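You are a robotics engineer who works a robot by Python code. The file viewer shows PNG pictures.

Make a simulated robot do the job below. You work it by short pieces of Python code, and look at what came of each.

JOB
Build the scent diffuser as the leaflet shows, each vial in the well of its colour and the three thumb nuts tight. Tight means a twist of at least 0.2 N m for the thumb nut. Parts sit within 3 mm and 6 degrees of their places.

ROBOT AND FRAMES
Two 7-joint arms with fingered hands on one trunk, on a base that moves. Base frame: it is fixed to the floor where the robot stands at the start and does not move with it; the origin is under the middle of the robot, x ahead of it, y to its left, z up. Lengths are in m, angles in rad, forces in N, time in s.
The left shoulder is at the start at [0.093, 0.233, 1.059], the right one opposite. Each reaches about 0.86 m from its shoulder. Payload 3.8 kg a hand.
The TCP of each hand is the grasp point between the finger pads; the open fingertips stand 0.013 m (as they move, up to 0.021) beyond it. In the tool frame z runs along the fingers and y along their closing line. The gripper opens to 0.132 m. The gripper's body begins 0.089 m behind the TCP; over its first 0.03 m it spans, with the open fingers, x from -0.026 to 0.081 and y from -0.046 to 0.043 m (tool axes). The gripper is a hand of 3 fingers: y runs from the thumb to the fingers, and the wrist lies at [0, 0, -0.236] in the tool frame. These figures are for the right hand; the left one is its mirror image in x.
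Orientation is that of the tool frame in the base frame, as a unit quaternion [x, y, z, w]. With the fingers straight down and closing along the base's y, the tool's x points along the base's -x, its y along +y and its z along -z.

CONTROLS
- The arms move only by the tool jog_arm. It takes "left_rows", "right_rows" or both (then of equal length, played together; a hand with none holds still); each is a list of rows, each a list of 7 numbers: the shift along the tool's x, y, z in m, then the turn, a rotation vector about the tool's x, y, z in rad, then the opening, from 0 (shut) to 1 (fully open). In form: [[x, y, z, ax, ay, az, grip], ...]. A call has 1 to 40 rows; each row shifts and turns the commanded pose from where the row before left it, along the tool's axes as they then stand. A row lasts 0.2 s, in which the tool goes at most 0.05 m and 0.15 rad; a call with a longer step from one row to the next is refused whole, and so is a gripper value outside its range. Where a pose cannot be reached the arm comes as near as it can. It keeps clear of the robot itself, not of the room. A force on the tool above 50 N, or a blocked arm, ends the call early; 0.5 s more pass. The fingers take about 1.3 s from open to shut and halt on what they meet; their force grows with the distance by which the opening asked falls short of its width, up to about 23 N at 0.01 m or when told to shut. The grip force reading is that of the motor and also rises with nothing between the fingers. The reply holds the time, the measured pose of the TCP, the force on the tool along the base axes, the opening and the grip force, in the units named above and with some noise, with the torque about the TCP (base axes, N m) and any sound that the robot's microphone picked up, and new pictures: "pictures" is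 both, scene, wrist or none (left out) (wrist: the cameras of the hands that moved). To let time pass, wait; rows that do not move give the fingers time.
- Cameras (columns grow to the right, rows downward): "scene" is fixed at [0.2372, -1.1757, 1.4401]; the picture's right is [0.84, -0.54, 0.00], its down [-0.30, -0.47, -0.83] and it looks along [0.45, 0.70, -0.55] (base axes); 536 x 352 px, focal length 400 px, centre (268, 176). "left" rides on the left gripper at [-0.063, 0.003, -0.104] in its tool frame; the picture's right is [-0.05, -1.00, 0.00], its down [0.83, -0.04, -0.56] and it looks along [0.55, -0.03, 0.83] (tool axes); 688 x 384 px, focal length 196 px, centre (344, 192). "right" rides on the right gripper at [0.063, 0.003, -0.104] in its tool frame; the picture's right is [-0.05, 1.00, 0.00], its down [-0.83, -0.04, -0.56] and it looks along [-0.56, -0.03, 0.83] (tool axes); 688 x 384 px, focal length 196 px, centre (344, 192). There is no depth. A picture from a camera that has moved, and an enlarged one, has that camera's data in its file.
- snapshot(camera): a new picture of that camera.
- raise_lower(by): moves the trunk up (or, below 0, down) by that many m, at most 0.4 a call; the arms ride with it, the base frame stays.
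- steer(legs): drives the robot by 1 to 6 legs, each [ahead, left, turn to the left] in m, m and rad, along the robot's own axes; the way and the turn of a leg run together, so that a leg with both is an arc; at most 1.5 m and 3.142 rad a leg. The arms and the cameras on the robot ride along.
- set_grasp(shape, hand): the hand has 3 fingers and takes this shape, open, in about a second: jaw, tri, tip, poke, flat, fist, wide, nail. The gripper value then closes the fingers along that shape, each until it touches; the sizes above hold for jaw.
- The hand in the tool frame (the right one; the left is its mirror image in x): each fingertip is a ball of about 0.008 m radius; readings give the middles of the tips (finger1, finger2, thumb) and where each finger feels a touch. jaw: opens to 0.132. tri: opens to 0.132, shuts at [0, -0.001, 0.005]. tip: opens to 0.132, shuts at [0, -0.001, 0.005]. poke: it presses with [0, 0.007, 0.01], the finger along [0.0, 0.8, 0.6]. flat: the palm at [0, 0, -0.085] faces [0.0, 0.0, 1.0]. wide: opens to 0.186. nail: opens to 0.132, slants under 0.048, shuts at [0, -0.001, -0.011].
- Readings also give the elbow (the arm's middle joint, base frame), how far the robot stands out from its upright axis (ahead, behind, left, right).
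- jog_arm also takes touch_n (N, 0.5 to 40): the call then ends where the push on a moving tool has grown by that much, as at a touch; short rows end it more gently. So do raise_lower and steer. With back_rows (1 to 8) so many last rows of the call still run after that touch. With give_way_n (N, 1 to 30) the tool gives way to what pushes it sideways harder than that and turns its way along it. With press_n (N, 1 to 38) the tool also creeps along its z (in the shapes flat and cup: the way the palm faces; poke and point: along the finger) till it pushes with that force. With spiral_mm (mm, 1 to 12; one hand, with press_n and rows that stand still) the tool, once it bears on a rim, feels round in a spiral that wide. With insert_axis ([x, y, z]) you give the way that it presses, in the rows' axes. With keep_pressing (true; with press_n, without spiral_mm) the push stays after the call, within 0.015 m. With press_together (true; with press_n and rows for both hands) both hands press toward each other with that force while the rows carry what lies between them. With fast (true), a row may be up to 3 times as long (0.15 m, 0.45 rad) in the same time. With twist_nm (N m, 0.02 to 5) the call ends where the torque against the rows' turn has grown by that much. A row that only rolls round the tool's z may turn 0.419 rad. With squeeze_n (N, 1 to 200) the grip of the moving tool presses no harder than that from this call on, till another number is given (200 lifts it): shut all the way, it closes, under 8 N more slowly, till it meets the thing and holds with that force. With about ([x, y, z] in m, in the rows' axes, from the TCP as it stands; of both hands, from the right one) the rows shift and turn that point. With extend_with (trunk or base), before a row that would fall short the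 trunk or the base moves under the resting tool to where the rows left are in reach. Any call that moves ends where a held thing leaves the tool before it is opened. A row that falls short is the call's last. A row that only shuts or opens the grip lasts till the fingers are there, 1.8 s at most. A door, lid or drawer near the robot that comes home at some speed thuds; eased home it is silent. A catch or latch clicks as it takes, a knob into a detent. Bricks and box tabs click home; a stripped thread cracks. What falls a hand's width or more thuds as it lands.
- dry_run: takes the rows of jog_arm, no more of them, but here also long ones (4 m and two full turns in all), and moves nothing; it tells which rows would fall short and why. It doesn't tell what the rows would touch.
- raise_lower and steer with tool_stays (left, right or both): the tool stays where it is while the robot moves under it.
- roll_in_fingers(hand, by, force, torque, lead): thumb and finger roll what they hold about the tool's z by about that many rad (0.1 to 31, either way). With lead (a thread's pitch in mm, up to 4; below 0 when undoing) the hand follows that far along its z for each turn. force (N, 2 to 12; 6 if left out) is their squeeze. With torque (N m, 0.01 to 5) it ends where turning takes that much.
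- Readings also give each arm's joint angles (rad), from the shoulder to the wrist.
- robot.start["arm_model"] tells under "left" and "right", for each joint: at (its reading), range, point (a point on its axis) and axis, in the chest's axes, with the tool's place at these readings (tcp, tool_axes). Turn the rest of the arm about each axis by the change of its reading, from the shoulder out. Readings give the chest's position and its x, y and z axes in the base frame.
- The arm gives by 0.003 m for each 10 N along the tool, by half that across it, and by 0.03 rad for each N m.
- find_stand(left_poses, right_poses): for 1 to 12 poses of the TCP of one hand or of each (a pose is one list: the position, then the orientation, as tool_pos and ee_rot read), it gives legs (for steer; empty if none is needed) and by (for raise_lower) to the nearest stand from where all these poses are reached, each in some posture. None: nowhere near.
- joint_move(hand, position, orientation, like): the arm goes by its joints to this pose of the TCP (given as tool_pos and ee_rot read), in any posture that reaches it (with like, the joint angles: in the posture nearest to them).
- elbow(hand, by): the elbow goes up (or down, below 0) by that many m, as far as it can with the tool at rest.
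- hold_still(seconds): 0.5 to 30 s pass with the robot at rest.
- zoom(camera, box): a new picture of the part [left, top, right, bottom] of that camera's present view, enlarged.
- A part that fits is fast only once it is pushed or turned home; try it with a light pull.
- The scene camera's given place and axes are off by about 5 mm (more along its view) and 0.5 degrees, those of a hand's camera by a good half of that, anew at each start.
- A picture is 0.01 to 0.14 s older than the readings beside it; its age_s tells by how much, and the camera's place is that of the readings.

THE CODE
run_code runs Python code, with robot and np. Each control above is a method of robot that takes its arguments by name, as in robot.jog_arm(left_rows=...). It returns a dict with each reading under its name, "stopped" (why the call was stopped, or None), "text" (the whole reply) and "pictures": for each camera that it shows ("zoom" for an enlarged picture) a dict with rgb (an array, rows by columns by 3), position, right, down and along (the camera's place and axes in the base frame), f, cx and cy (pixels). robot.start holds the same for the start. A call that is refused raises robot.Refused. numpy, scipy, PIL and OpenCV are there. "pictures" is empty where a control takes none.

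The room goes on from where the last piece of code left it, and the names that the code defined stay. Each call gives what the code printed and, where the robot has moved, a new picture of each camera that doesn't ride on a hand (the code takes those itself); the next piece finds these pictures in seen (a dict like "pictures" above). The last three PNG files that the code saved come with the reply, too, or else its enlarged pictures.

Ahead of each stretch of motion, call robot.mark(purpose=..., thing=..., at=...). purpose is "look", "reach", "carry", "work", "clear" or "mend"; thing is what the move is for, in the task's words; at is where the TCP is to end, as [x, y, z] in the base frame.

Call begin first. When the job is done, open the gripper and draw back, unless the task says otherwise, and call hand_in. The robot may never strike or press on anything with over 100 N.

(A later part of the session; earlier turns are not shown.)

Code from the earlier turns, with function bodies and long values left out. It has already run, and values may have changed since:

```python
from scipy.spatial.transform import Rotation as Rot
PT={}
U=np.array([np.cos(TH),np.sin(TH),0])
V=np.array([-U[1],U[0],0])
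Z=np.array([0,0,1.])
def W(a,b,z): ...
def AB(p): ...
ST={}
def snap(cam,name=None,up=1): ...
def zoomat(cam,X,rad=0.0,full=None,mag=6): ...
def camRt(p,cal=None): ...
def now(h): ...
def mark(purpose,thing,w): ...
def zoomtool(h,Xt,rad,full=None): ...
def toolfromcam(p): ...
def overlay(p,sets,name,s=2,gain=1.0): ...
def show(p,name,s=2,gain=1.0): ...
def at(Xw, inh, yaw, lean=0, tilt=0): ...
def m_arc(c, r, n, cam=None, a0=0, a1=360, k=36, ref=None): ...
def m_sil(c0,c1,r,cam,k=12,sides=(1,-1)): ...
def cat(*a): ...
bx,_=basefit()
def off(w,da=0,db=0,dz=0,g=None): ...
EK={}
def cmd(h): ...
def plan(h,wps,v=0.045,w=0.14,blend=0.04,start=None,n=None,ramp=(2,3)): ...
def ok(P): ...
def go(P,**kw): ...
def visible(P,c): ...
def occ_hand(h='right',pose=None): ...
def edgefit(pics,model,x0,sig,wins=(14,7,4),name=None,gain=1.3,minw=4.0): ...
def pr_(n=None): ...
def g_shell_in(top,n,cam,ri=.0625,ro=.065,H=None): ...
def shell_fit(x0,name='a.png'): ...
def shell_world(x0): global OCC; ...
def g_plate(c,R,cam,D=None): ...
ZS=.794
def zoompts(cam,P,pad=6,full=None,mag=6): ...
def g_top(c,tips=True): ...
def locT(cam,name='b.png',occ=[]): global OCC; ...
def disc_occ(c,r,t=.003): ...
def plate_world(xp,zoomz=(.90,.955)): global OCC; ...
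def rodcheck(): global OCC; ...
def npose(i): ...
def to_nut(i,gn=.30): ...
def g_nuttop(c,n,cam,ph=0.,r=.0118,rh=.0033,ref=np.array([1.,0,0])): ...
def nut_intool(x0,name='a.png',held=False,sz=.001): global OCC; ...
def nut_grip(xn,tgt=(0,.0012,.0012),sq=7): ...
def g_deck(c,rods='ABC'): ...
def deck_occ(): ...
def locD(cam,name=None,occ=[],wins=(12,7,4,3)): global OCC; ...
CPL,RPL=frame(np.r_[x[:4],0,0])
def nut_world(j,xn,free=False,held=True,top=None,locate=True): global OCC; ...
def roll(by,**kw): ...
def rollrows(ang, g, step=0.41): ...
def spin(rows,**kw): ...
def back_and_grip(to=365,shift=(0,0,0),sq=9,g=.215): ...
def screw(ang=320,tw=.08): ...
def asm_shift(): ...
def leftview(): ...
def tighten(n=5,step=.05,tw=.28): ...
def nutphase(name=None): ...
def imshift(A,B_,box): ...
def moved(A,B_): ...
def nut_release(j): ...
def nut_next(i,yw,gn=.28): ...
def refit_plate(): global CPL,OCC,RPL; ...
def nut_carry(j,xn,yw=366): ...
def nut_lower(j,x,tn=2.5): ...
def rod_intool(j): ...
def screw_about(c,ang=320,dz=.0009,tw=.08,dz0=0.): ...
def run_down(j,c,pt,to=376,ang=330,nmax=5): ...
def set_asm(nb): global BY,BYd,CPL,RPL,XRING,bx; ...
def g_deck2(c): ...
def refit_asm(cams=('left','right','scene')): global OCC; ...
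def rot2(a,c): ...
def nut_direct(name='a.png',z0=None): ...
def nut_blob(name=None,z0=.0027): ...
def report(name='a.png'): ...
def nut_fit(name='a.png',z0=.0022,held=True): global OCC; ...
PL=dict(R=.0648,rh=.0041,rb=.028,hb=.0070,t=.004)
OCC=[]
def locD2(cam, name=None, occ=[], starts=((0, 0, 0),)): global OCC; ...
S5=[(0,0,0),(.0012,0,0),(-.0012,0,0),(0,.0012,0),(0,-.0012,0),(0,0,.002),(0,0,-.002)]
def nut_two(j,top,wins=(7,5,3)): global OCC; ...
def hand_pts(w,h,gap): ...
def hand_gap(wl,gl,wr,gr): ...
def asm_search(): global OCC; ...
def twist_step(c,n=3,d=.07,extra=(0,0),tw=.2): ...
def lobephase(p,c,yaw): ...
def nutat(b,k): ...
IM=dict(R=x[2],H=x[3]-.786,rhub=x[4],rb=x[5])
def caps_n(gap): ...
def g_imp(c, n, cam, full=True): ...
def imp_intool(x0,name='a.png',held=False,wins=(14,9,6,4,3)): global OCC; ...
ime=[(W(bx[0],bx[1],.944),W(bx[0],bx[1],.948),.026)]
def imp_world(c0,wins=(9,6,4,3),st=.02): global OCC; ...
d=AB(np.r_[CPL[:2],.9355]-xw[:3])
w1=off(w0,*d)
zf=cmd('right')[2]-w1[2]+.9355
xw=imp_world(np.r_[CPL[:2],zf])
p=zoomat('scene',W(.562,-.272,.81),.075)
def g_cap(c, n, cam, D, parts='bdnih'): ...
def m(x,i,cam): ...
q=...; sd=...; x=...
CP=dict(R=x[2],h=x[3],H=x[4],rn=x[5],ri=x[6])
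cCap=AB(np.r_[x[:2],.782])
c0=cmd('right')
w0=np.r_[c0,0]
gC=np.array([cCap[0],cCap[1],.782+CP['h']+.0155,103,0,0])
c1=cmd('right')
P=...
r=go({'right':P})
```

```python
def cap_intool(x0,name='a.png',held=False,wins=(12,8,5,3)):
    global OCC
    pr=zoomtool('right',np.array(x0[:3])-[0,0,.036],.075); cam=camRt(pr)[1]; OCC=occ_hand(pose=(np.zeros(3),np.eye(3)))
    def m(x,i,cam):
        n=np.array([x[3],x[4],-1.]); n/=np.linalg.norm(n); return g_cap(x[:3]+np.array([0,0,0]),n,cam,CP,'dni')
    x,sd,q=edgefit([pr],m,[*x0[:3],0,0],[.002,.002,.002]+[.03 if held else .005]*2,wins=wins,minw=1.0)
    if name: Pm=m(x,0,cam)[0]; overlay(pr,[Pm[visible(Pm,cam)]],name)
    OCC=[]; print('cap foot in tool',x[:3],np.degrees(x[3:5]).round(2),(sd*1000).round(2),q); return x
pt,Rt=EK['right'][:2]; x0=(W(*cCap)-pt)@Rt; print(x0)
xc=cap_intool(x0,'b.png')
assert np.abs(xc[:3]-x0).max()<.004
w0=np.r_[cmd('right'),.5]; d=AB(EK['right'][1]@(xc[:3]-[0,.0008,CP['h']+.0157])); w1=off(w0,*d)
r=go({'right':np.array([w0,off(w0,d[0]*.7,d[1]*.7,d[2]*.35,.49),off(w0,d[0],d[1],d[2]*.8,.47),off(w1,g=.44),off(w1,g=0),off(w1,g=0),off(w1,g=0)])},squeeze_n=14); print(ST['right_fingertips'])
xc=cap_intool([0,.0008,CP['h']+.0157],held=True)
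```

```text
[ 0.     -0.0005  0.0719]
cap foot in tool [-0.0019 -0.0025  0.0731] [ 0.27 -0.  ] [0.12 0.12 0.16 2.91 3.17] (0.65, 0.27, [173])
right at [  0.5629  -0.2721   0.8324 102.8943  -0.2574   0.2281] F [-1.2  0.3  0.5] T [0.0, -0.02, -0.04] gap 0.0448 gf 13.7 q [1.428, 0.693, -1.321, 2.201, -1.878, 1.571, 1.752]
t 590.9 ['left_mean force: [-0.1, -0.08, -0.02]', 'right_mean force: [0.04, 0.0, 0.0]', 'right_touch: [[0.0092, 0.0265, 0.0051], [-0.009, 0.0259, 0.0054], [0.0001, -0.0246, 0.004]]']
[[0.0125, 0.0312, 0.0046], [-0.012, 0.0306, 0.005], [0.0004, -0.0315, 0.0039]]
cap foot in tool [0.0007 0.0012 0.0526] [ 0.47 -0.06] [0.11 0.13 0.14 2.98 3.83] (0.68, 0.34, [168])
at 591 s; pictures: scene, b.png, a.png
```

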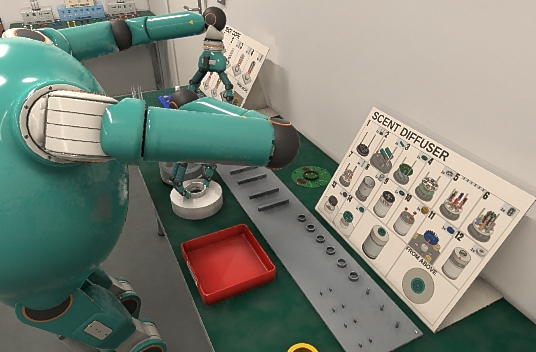

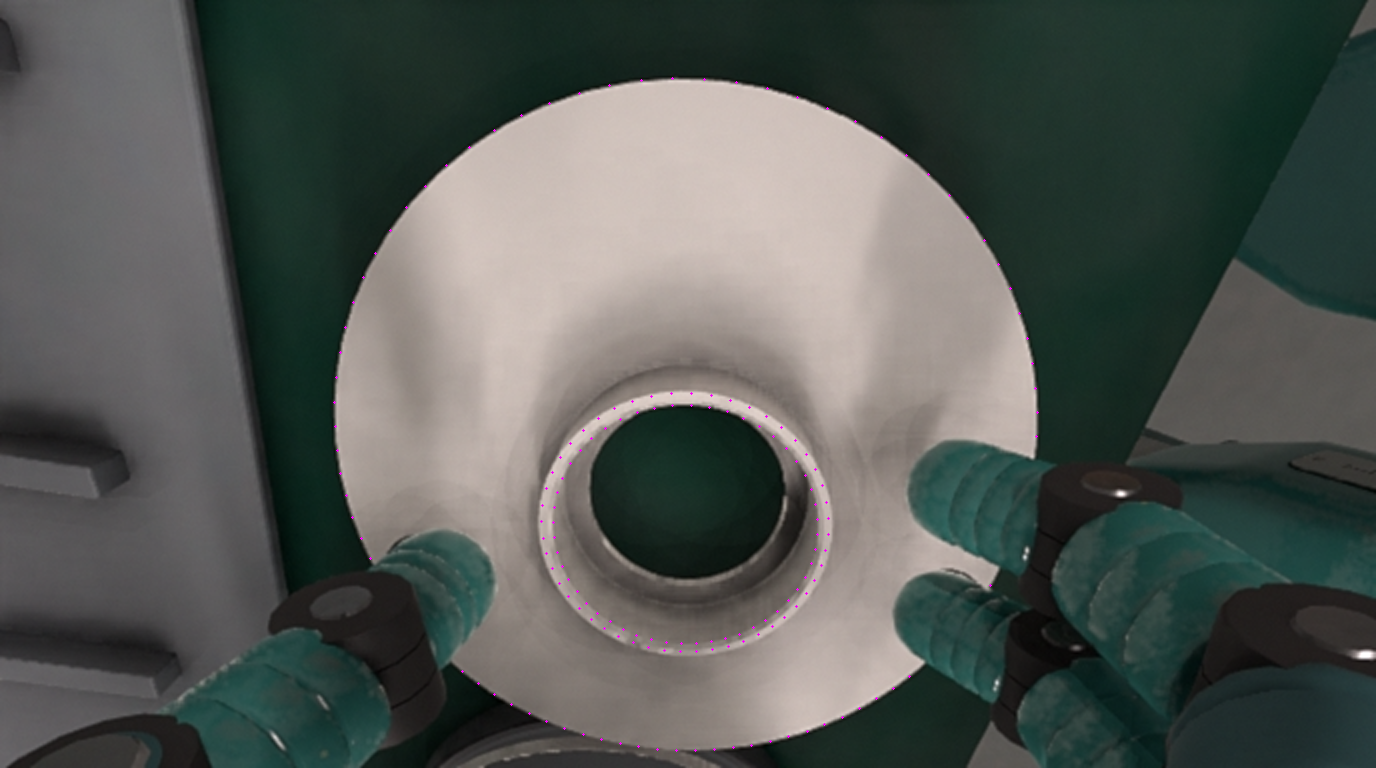

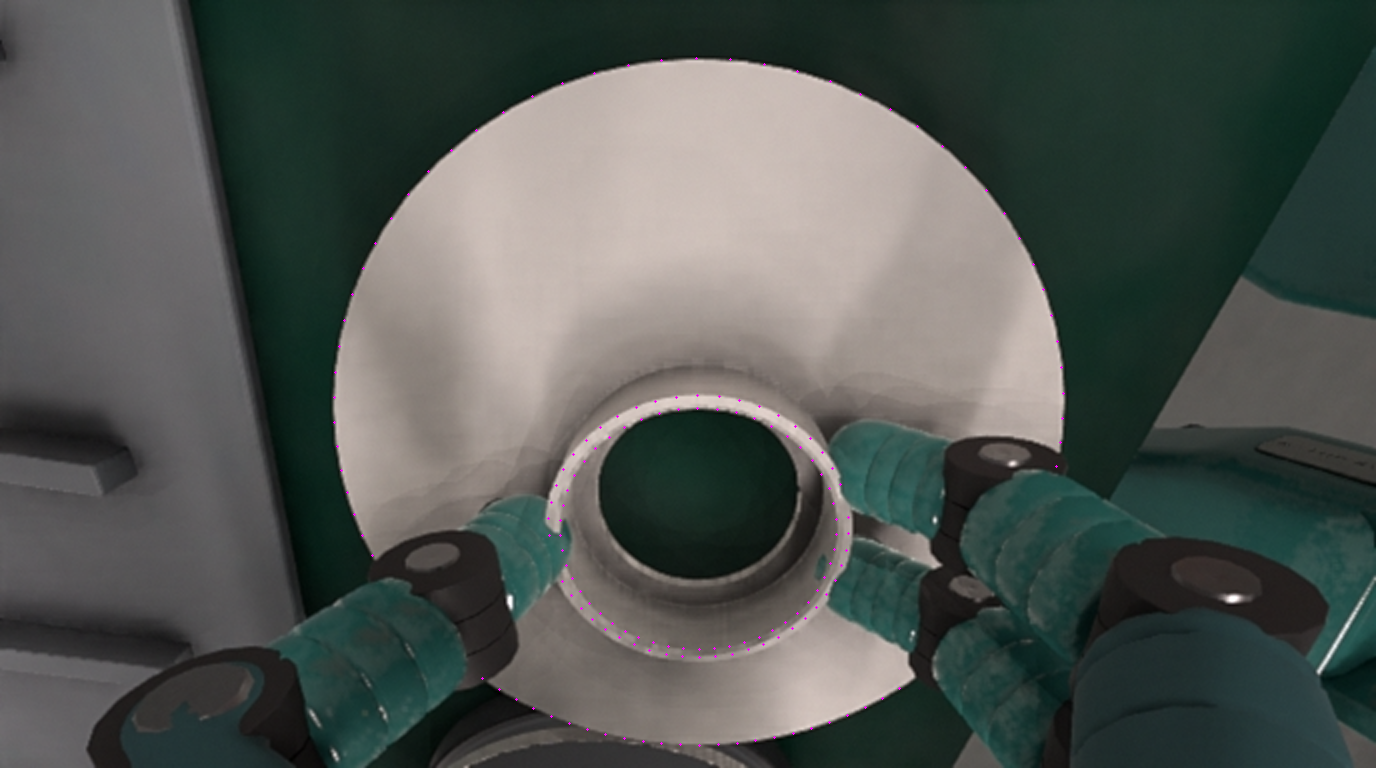

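```python
cpl=AB(CPL); hv=at((cpl[0],cpl[1],.935),xc[:3],103); mark('carry','cap',(hv[0],hv[1],.956)); c1=cmd('right'); top=.968+xc[2]
P=plan('right',[(c1[0],c1[1]-.007,c1[2]+.03,103,0,0),(c1[0],c1[1]-.007,top,103,0,0),(hv[0],hv[1],top-.004,103,0,0),hv],v=.032,blend=[.015,.035,.014],ramp=(3,3)); print(len(P))
print([(round(p_[1],3),round(p_[2]-xc[2],3)) for p_ in P],ok({'right':P}))
assert all(p_[2]-xc[2]>.945 or p_[1]<c1[1]+.002 or abs(p_[1]-hv[1])<.006 for p_ in P)
r=go({'right':P})
xc=cap_intool(xc,held=True,name='c.png',wins=(8,5,3))
snap('left','a.png',2); show(zoomat('scene',CPL+Z*.02,.09),'b.png')
```

```text
15
[(np.float64(-0.272), np.float64(0.78)), (np.float64(-0.274), np.float64(0.788)), (np.float64(-0.278), np.float64(0.803)), (np.float64(-0.279), np.float64(0.827)), (np.float64(-0.279), np.float64(0.859)), (np.float64(-0.279), np.float64(0.891)), (np.float64(-0.279), np.float64(0.923)), (np.float64(-0.274), np.float64(0.954)), (np.float64(-0.247), np.float64(0.967)), (np.float64(-0.215), np.float64(0.966)), (np.float64(-0.183), np.float64(0.965)), (np.float64(-0.151), np.float64(0.965)), (np.float64(-0.129), np.float64(0.959)), (np.float64(-0.127), np.float64(0.943)), (np.float64(-0.127), np.float64(0.935))] (True, 'every row is in reach')
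right at [  0.5683  -0.1243   0.9876 102.8946  -0.0955   0.2379] F [ 0.4  0.5 -1.3] T [-0.01, 0.01, 0.02] gap 0.0446 gf 14.5 q [1.894, 0.37, -1.192, 1.752, -1.48, 1.651, 1.742]
t 594.2 ['right_touch: [[0.009, 0.0262, 0.0048], [-0.0087, 0.0271, 0.0045], [-0.0008, -0.0249, 0.0039]]']
cap foot in tool [0.0007 0.0012 0.0527] [ 0.45 -0.05] [0.11 0.12 0.14 2.84 3.76] (0.74, 0.3, [168])
at 594 s; pictures: scene, c.png, a.png, b.png
```

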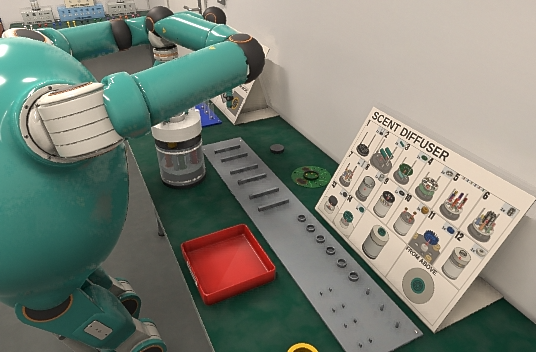

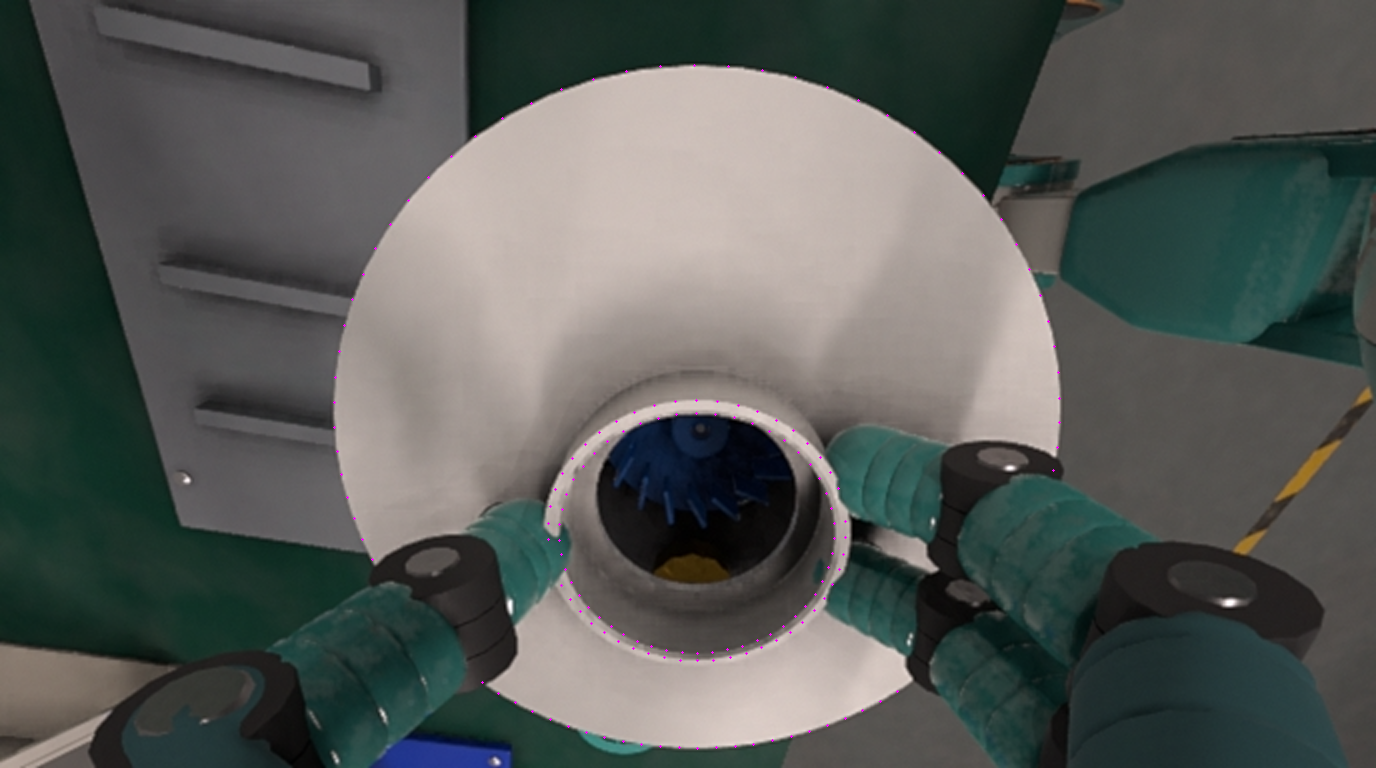

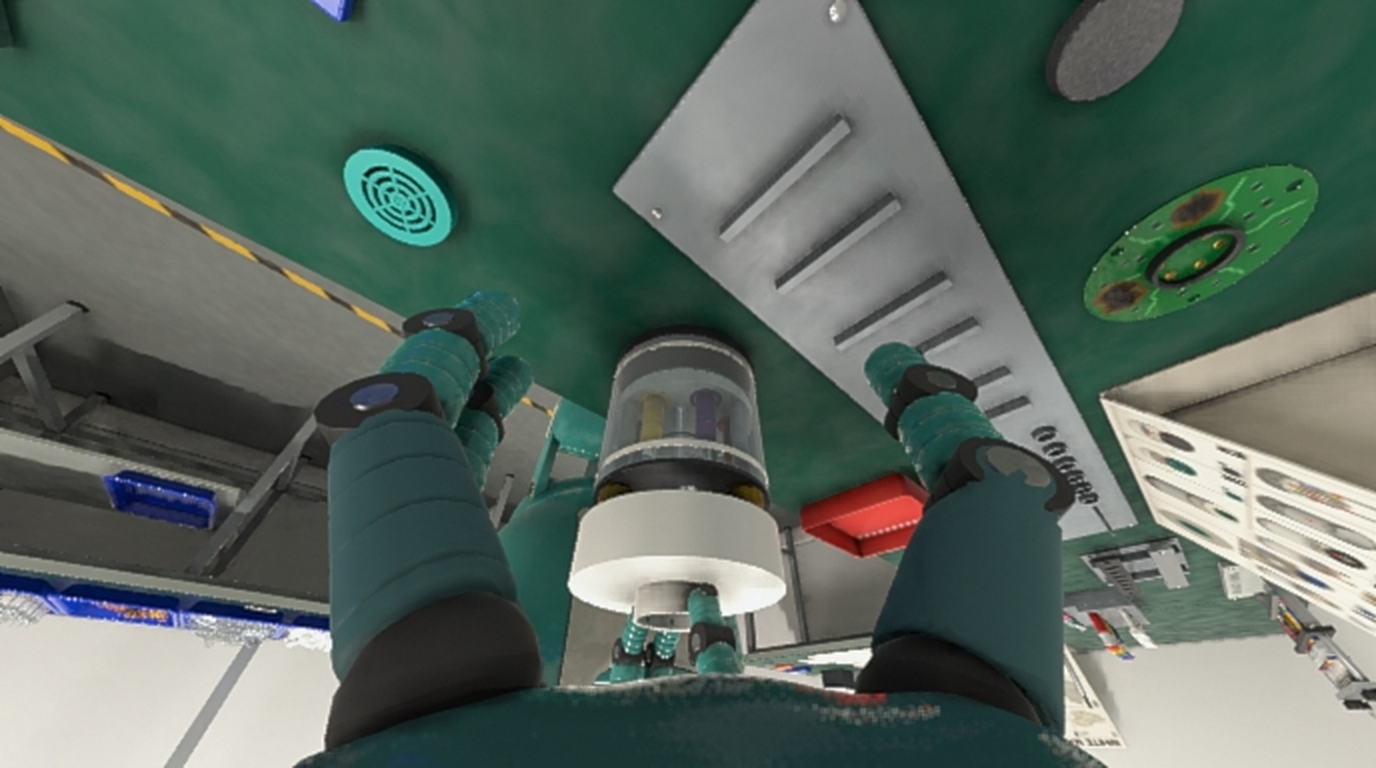

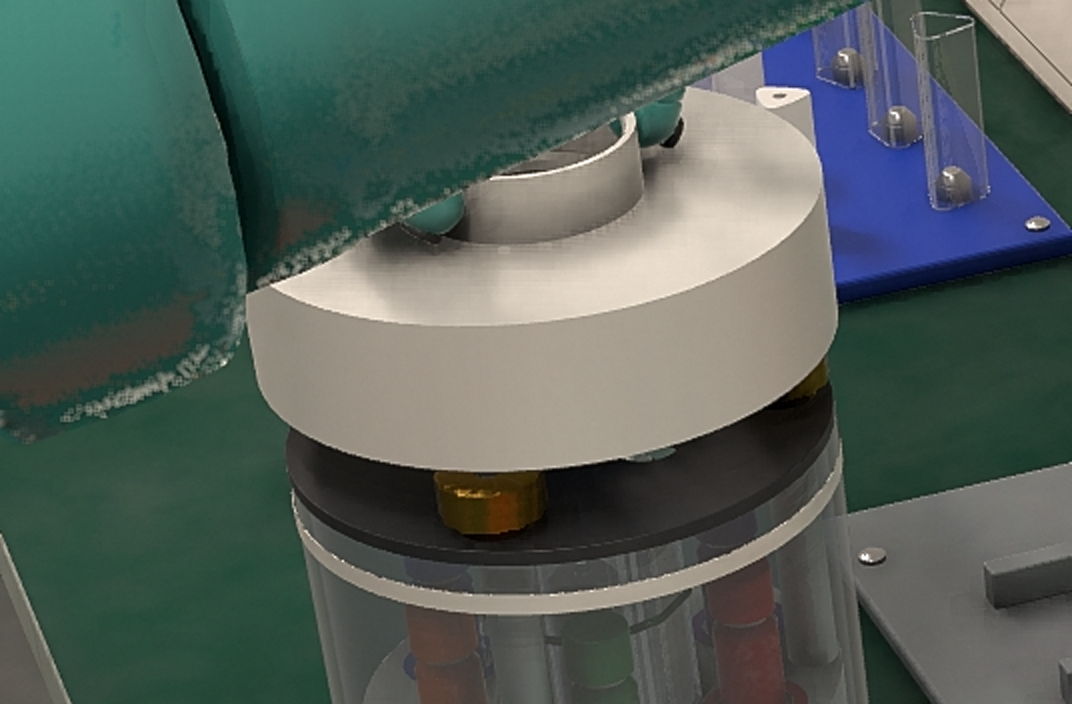

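```python
import inspect
print(CP, CPL, bx, PL)
print(now('right'), now('left'))
```

```text
{'R': 0.068, 'h': 0.0362, 'H': 0.052, 'rn': 0.026, 'ri': 0.024} [ 0.5491 -0.1862  0.9137] [ 0.5659 -0.1276 -0.2176] {'R': 0.0648, 'rh': np.float64(0.004313530660796562), 'rb': np.float64(0.027163556599956094), 'hb': np.float64(0.007468942365132291), 't': 0.004}
[  0.5683  -0.1243   0.9876 102.8946  -0.0955   0.2379] [ 0.7108 -0.0047  0.9537 39.9839 -0.0064 14.1738]
at 594 s; pictures: none, as the robot has not moved
```

```python
pl=zoomat('left',CPL+[0,0,0.02],0.10); ps=zoomat('scene',CPL+[0,0,0.0],0.10)
show(pl,'a.png',2,1.1); show(ps,'b.png',2,1.1)
pr=snap('right'); show(pr,'c.png',2)
print(pl['rgb'].shape, ps['rgb'].shape, pl['f'], ps['f'])
```

```text
(384, 688, 3) (352, 536, 3) 1105.3 2379.8
at 594 s; pictures: a.png, b.png, c.png
```

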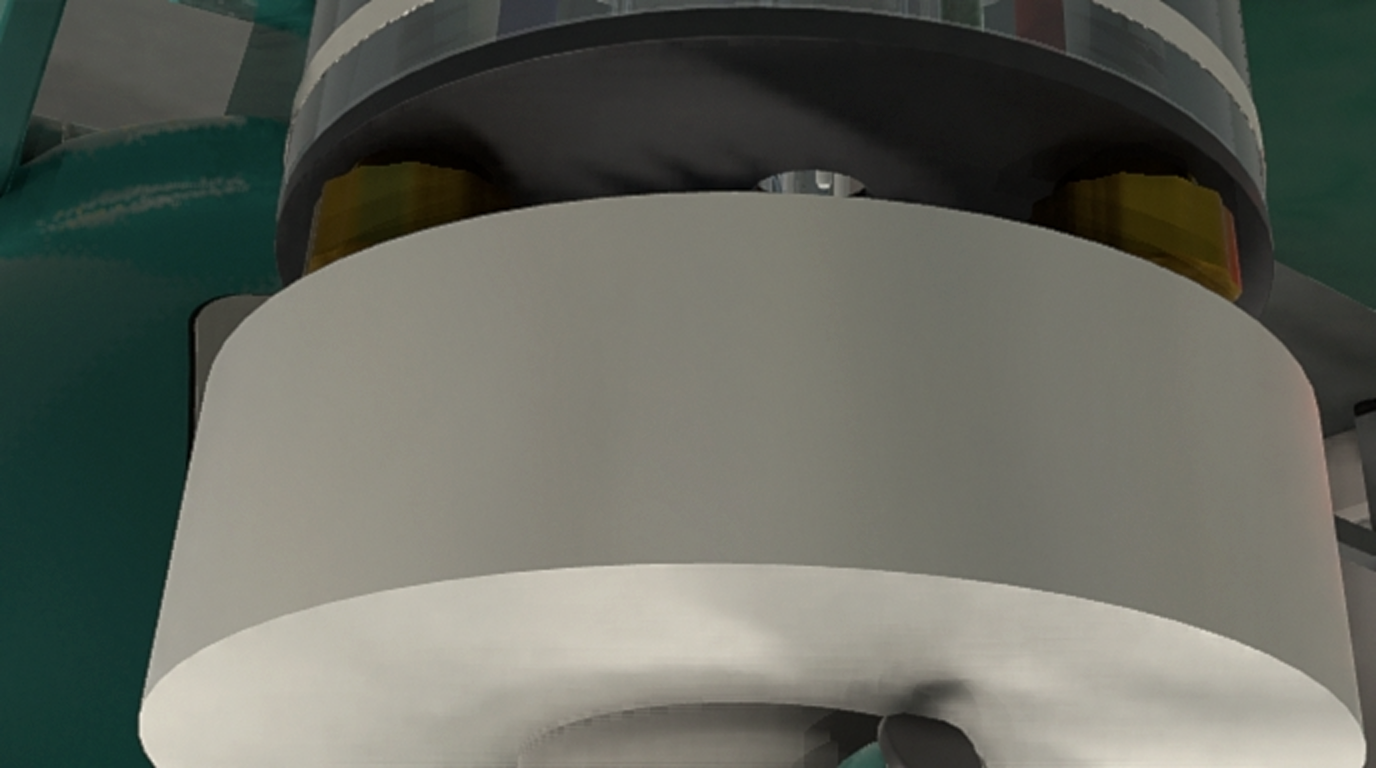

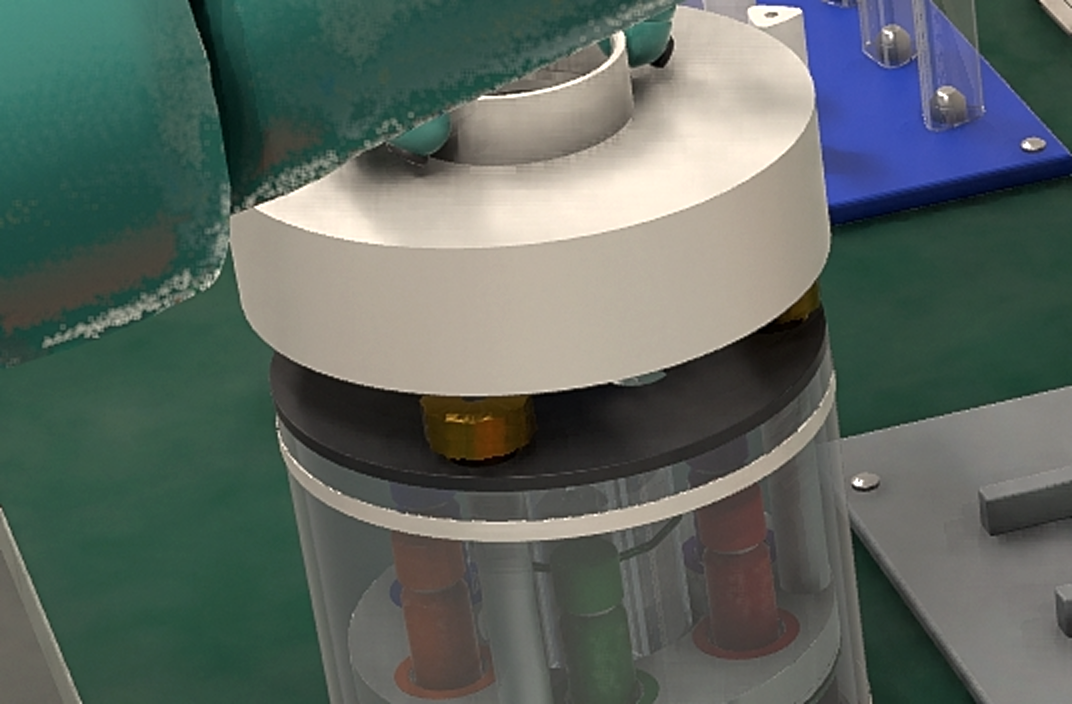

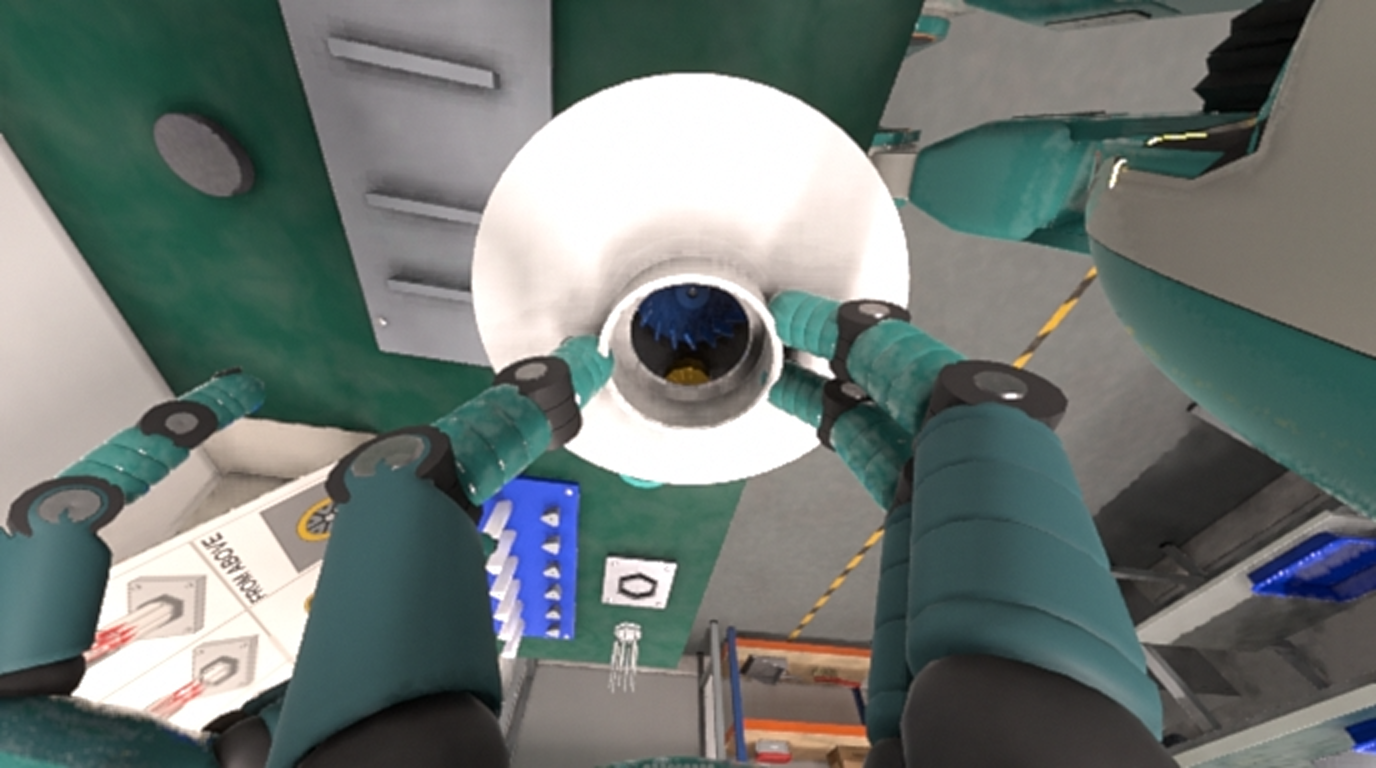

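```python
print(ZS, IM)
def g_plt(cam,cp=None,band=True):
    cp=CPL if cp is None else cp
    G=[m_arc(cp,PL['R'],Z,cam,-75,75,k=50),m_arc(cp-Z*PL['t'],PL['R'],Z,cam,-65,65,k=40)]
    if band: G+=[m_arc(np.r_[cp[:2],z],.0652,Z,cam,-68,68,k=40) for z in ZB]
    return cat(*G)
ZB=[0.9027,0.8982]
pt,Rt=toolfromcam(snap('right'))
c0=pt+Rt@xc[:3]; print('cap foot by hand',AB(c0),'minus plate',AB(c0-CPL))
pl=zoomat('left',CPL+[0,0,0.015],0.11); ps=zoomat('scene',CPL+[0,0,0.0],0.10)
for p,nm in((pl,'a.png'),(ps,'b.png')):
    cam=camRt(p)[1]; overlay(p,[g_plt(cam)[0],g_cap(c0,Z,cam,CP,'bdh')[0]],nm)
```

```text
0.794 {'R': np.float64(0.02599696149434907), 'H': np.float64(0.010010837865136346), 'rhub': np.float64(0.006953248902866966), 'rb': np.float64(0.002274798120431596)}
cap foot by hand [ 0.5649 -0.1265  0.9362] minus plate [-0.0006  0.0013  0.0225]
at 594 s; pictures: a.png, b.png
```

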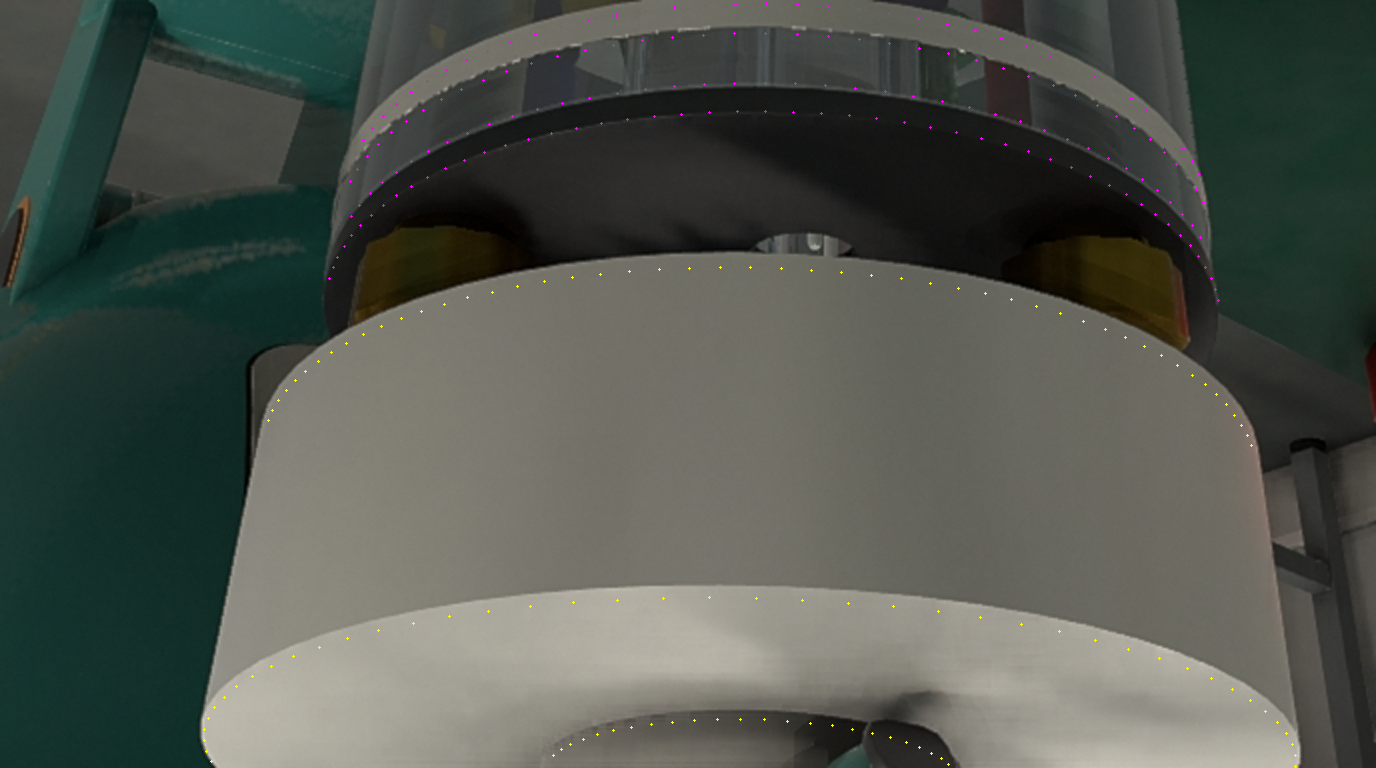

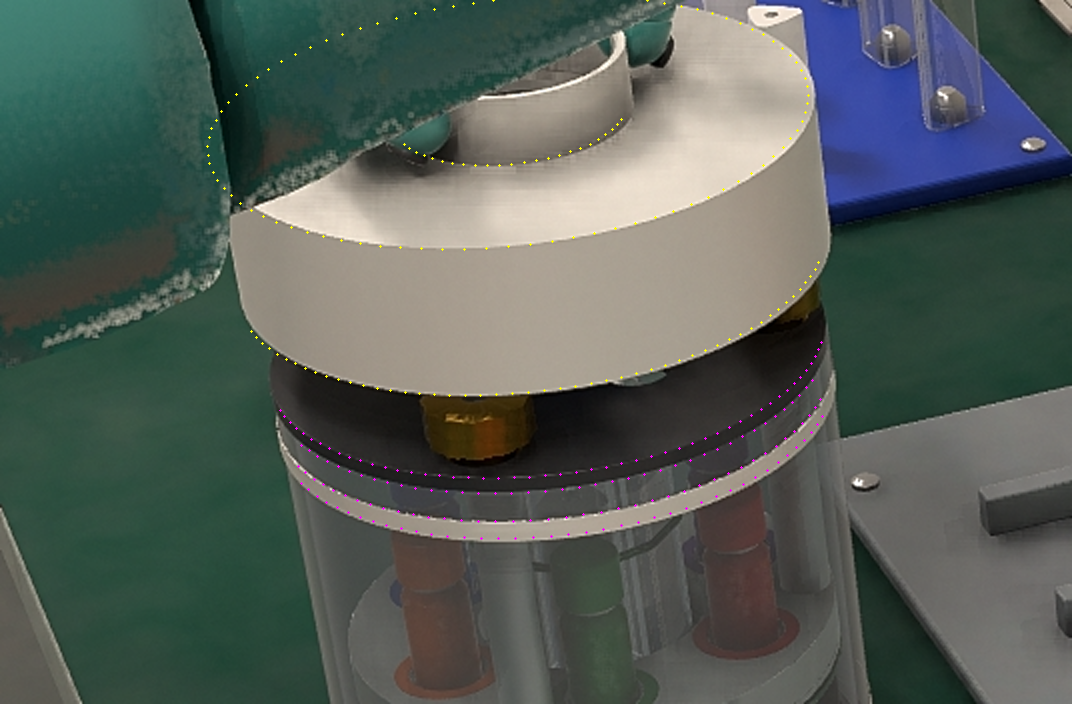

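```python
ZB=[0.9027,0.8976]
def cap_world(c0,wins=(9,6,4,3),names=('a.png','b.png'),freeR=False,plate=True,parts=('bdh','bd'),st=.02):
    global OCC
    pics=[zoomat('left',CPL+[0,0,0.015],0.11),zoomat('scene',CPL+[0,0,0.0],0.10)]
    RT=[camRt(p) for p in pics]; OCC=occ_hand()
    def m(x,i,cam):
        n=Z+x[3]*U+x[4]*V; n/=np.linalg.norm(n); D=dict(CP); D['R']+=x[17]; D['h']+=x[18]
        c=x[:3]
        G=[m_arc(c,D['R'],n,cam,-72,72,k=50),m_arc(c+n*D['h'],D['R'],n,cam,-62 if i else -75,120 if i else 75,k=70),m_sil(c+n*.004,c+n*.032,D['R'],cam,k=12)]
        if i==0: G.append(m_arc(c+n*D['h'],D['rn'],n,cam,-60,20,k=14))
        if plate: G+=[m_arc(CPL,PL['R'],Z,cam,-70,70,k=50),m_arc(CPL-Z*PL['t'],PL['R'],Z,cam,-65,65,k=40)]
        G+=[m_arc(np.r_[CPL[:2],z+x[19+j]],.0652+x[21],Z,cam,-68,68,k=40) for j,z in enumerate(ZB)]
        G.append(m_sil(np.r_[CPL[:2],.86],np.r_[CPL[:2],.893],.065+x[22],cam,k=12))
        P,N,T_=cat(*G); R,t=RT[i]; y=x[5+6*i:11+6*i]
        return t+((P-t)@R-y[:3])@Rot.from_rotvec(y[3:]).as_matrix()@R.T,N,T_
    x,sd,q=edgefit(pics,m,[*c0,0,0]+[0]*18,[.002]*3+[st]*2+([.0012]*3+[.0016]*3)*2+[.0005,.0005,.0005,.0005,.0003,.0003],wins=wins,name=list(names),minw=1.0); OCC=[]
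    print('foot - plate middle',(AB(x[:3]-CPL)*1000).round(2),'z',x[2].round(4),'tilt',np.degrees(x[3:5]).round(2),(sd[:5]*1000).round(2),q)
    print(' views',(x[5:17]*1000).round(2),'dims',(x[17:]*1000).round(2)); return x
for k in range(3): xw=cap_world(c0+[0.0005,0,-0.001],wins=(10,7,4,3))
```

```text
foot - plate middle [ 0.41  1.46 21.34] z 0.935 tilt [0.15 0.15] [0.18 0.17 0.13 1.76 1.66] (0.86, 0.23, [333, 338])
 views [ 0.39  0.13  0.75  0.    0.68  0.44  0.03  0.16 -0.15 -0.4  -0.29  0.37] dims [ 0.25  0.35 -0.55 -0.73  0.29 -0.07]
foot - plate middle [ 0.41  1.47 21.33] z 0.935 tilt [0.15 0.15] [0.18 0.17 0.13 1.75 1.67] (0.86, 0.24, [333, 338])
 views [ 0.38  0.13  0.77  0.05  0.71  0.49  0.03  0.17 -0.17 -0.39 -0.28  0.35] dims [ 0.26  0.35 -0.57 -0.74  0.28 -0.07]
foot - plate middle [ 0.4   1.46 21.35] z 0.935 tilt [0.15 0.15] [0.18 0.17 0.13 1.75 1.66] (0.86, 0.23, [333, 338])
 views [ 0.38  0.13  0.73  0.02  0.67  0.44  0.03  0.16 -0.16 -0.39 -0.28  0.36] dims [ 0.26  0.35 -0.57 -0.74  0.28 -0.07]
at 594 s; pictures: a.png, b.png
```

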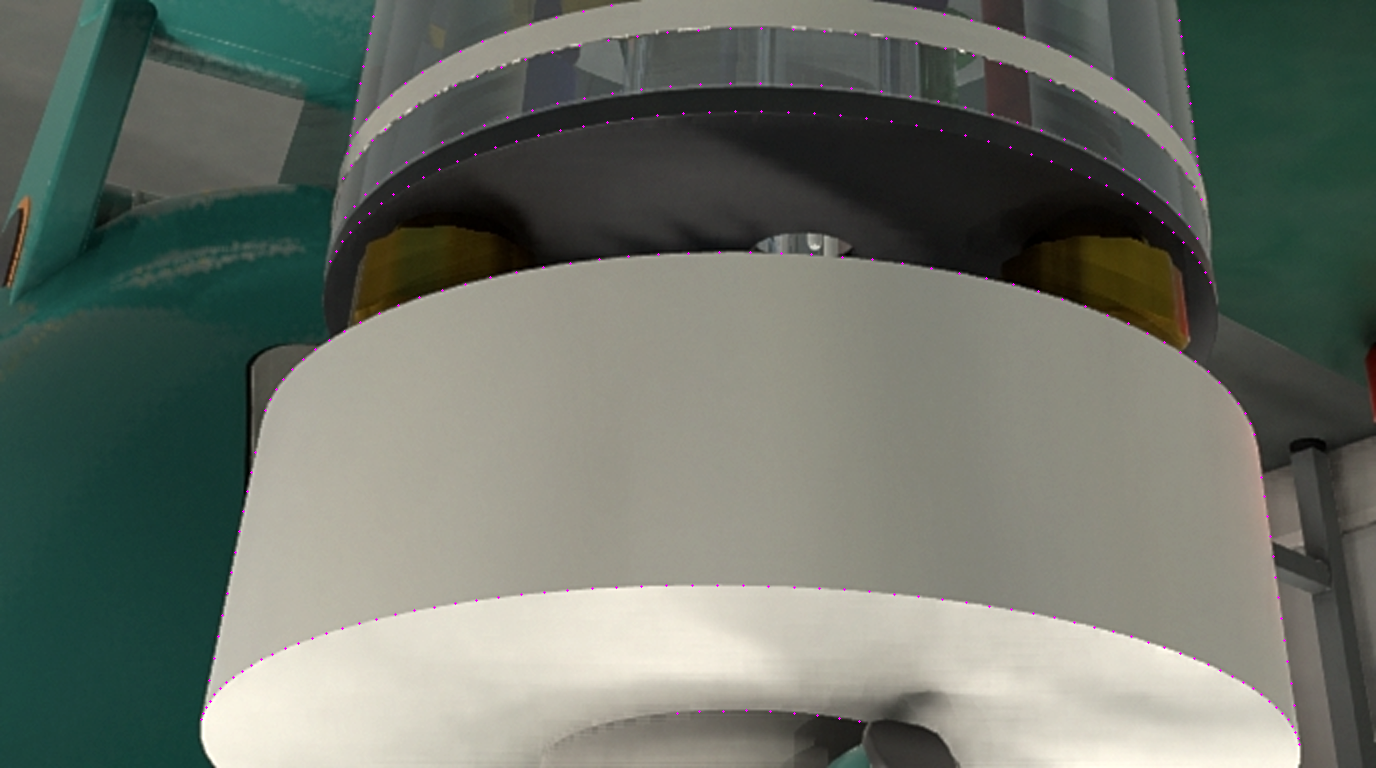

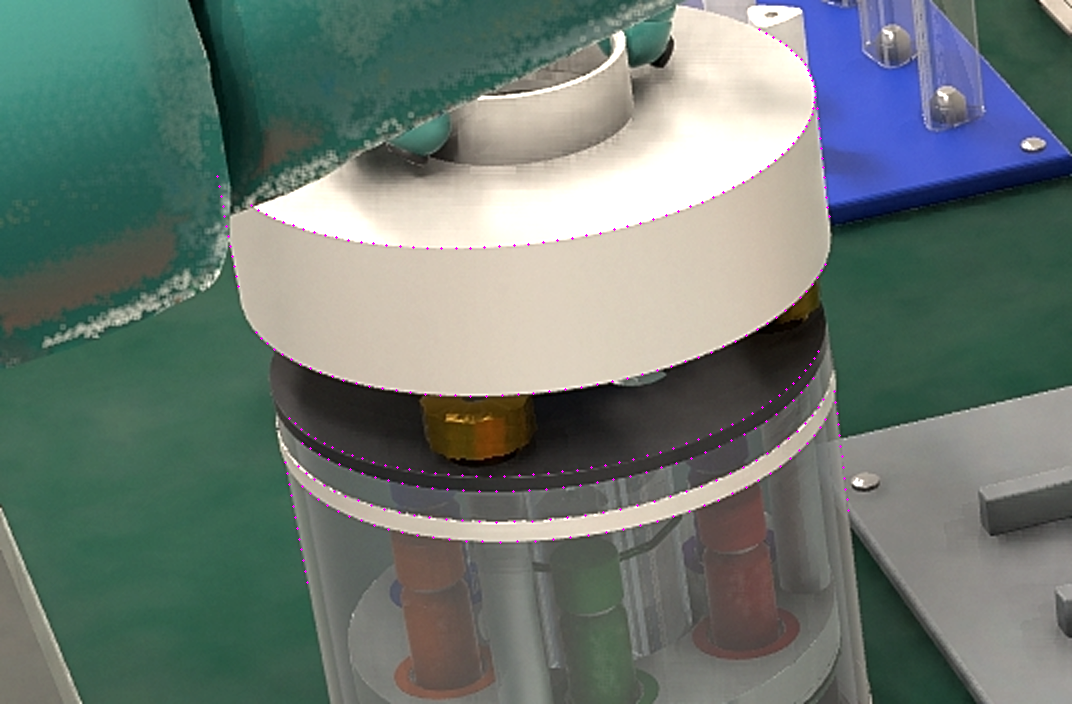

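```python
c=cmd('right'); print(c)
w1=off(c,-.0004,-.00146,-.004); w2=off(c,-.0004,-.00146,-.0185)
mark('carry','cap',off(w2,0,0,-.013))
r=go({'right':plan('right',[w1,w2],v=.008,blend=.002)},touch_n=3)
print(r['stopped'],r['text'][:900])
xw=cap_world(np.r_[CPL[:2],0.9165],plate=False,wins=(10,7,4,3))
```

```text
[  0.567   -0.1263   0.9875 102.9864  -0.0192   0.0271]
right at [  0.5659  -0.1272   0.9688 102.8943  -0.2574   0.2281] F [ 0.7 -0.9 -1. ] T [0.0, 0.03, -0.02] gap 0.0446 gf 13.6 q [1.864, 0.368, -1.22, 1.772, -1.513, 1.627, 1.751]
t 595.5 ['right_touch: [[0.0088, 0.0252, 0.0058], [-0.0094, 0.0257, 0.0047], [0.0001, -0.0253, 0.004]]']
None clock: 595.5
left_tool_pos: [0.7064, -0.079, 0.9536]
left_ee_rot: [-0.29, 0.949, -0.036, -0.118]
left_force: [-0.4, -0.2, 0.7]
left_wrist_torque: [0.02, -0.01, 0.04]
left_finger_gap: 0.112
left_finger_force: 0.0
left_shape: wide
left_fingertips: [[-0.0123, 0.0637, 0.0064], [0.0121, 0.063, 0.0063], [0.0, -0.0655, 0.0037]]
left_joint angles: [1.471, 0.953, -0.942, 1.468, -1.443, 1.791, -0.211]
left_elbow: [0.5154, 0.127, 1.1376]
right_tool_pos: [0.5495, -0.1857, 0.9688]
right_ee_rot: [0.748, -0.663, 0.0, 0.003]
right_force: [0.6, -1.0, -1.0]
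right_wrist_torque: [0.0, 0.03, -0.02]
right_finger_gap: 0.0446
right_finger_force: 13.6
right_shape: tip
right_fingertips: [[0.0125, 0.0312, 0.0046], [-0.012, 0.0306, 0.005], [0.0004, -0.0315, 0.0039]]
right_touch: [[0.0088, 0.0252, 0.0058], [-0.0094, 0.0257, 0.0047], [0.0001, -0.0253, 0.004]]
right_joint angles: [1.864, 0.368, -1.22, 1.772, -1.513, 1
foot - plate middle [-0.87 -0.85  3.06] z 0.9167 tilt [0.15 0.11] [0.17 0.17 0.36 1.81 1.8 ] (0.97, 0.04, [243, 248])
 views [ 0.4   0.76  0.33 -0.25  0.7   0.47 -0.13  0.02  0.    0.09 -0.25 -0.05] dims [ 0.22  0.34  0.04 -0.12  0.08 -0.11]
at 596 s; pictures: scene, a.png, b.png
```

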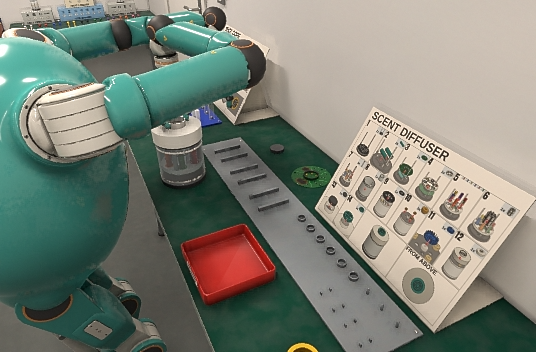

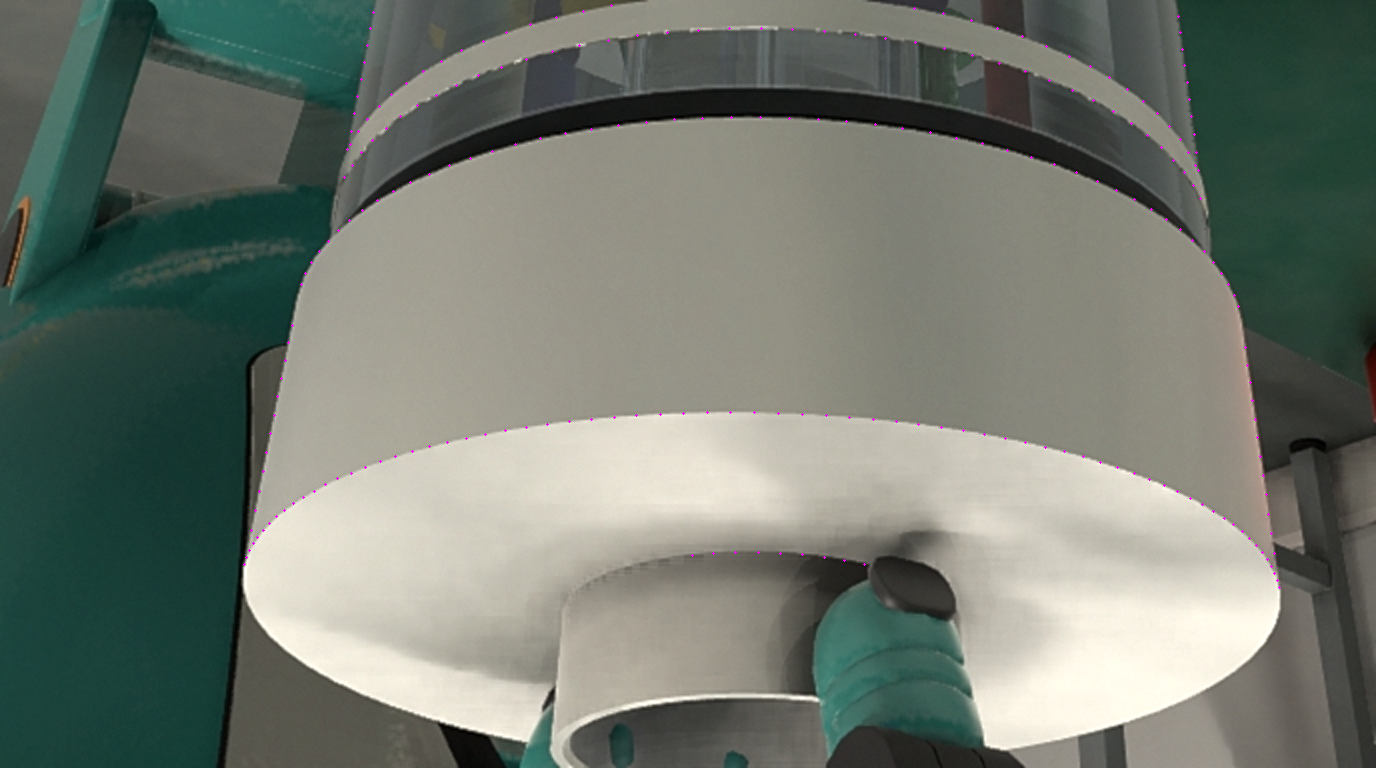

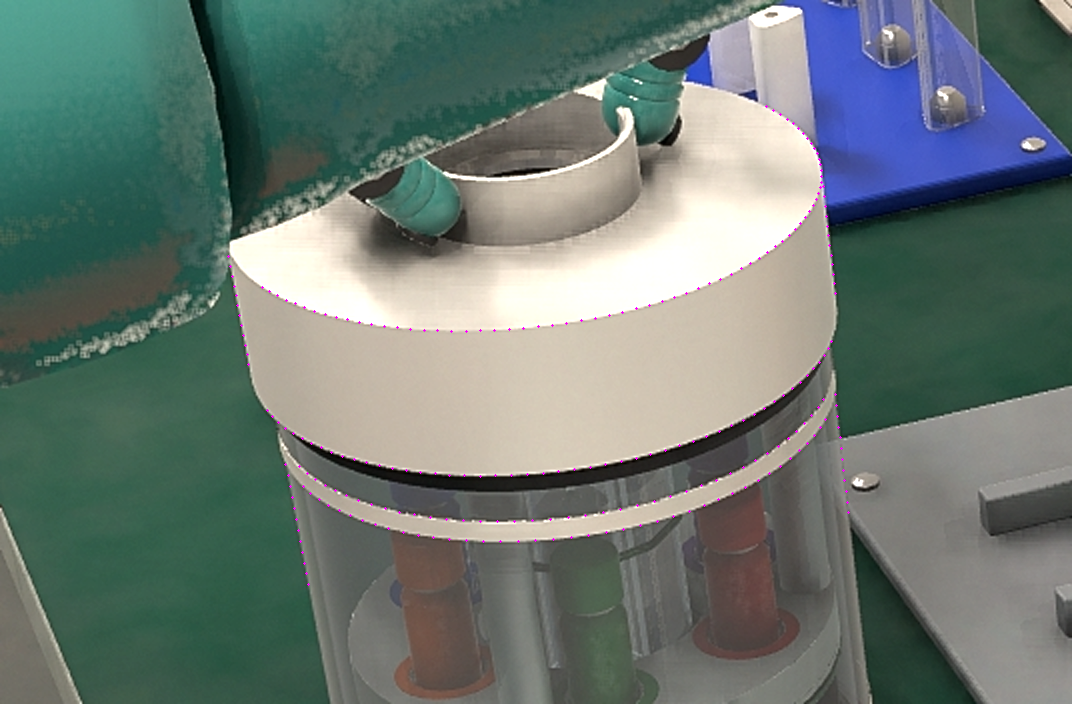

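```python
c=cmd('right')
w1=off(c,.0008,.0008,-.0015); w2=off(c,.0008,.0008,-.019)
r=go({'right':plan('right',[w1,w2],v=.0035,blend=.001,ramp=(1,1))},touch_n=4)
print(r['stopped'],[l for l in r['text'].split('\n') if 'sound' in l or 'heard' in l])
zf=now('right')[2]-0.9688+0.9167
xw=cap_world(np.r_[CPL[:2],zf],plate=False,wins=(8,6,4,3))
```

```text
right at [  0.567   -0.1281   0.9583 102.8945  -0.1716   0.1521] F [-1.   0.7  2.4] T [0.01, 0.0, -0.02] gap 0.0447 gf 13.7 q [1.847, 0.367, -1.236, 1.773, -1.532, 1.613, 1.747]
t 597.3 ['right_touch: [[0.0083, 0.0258, 0.0055], [-0.0093, 0.0257, 0.0052], [-0.0002, -0.023, 0.0032]]', 'heard: snap', "stopped in row 6 (right hand): the force on the tool changed by as much as was asked; the commanded pose now lies on the row's line, as far along as the tool got"]
stopped in row 6 (right hand): the force on the tool changed by as much as was asked; the commanded pose now lies on the row's line, as far along as the tool got ['heard: snap']
foot - plate middle [-0.34 -0.51 -7.88] z 0.9058 tilt [ 0.07 -0.01] [0.18 0.18 0.37 1.91 1.9 ] (0.88, 0.04, [243, 248])
 views [ 0.37  0.02  0.82 -0.18  0.52  0.29 -0.11  0.25  0.1  -0.24 -0.24 -0.04] dims [ 0.25  0.27  0.94 -0.78  0.2  -0.09]
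at 597 s; pictures: scene, a.png, b.png
```

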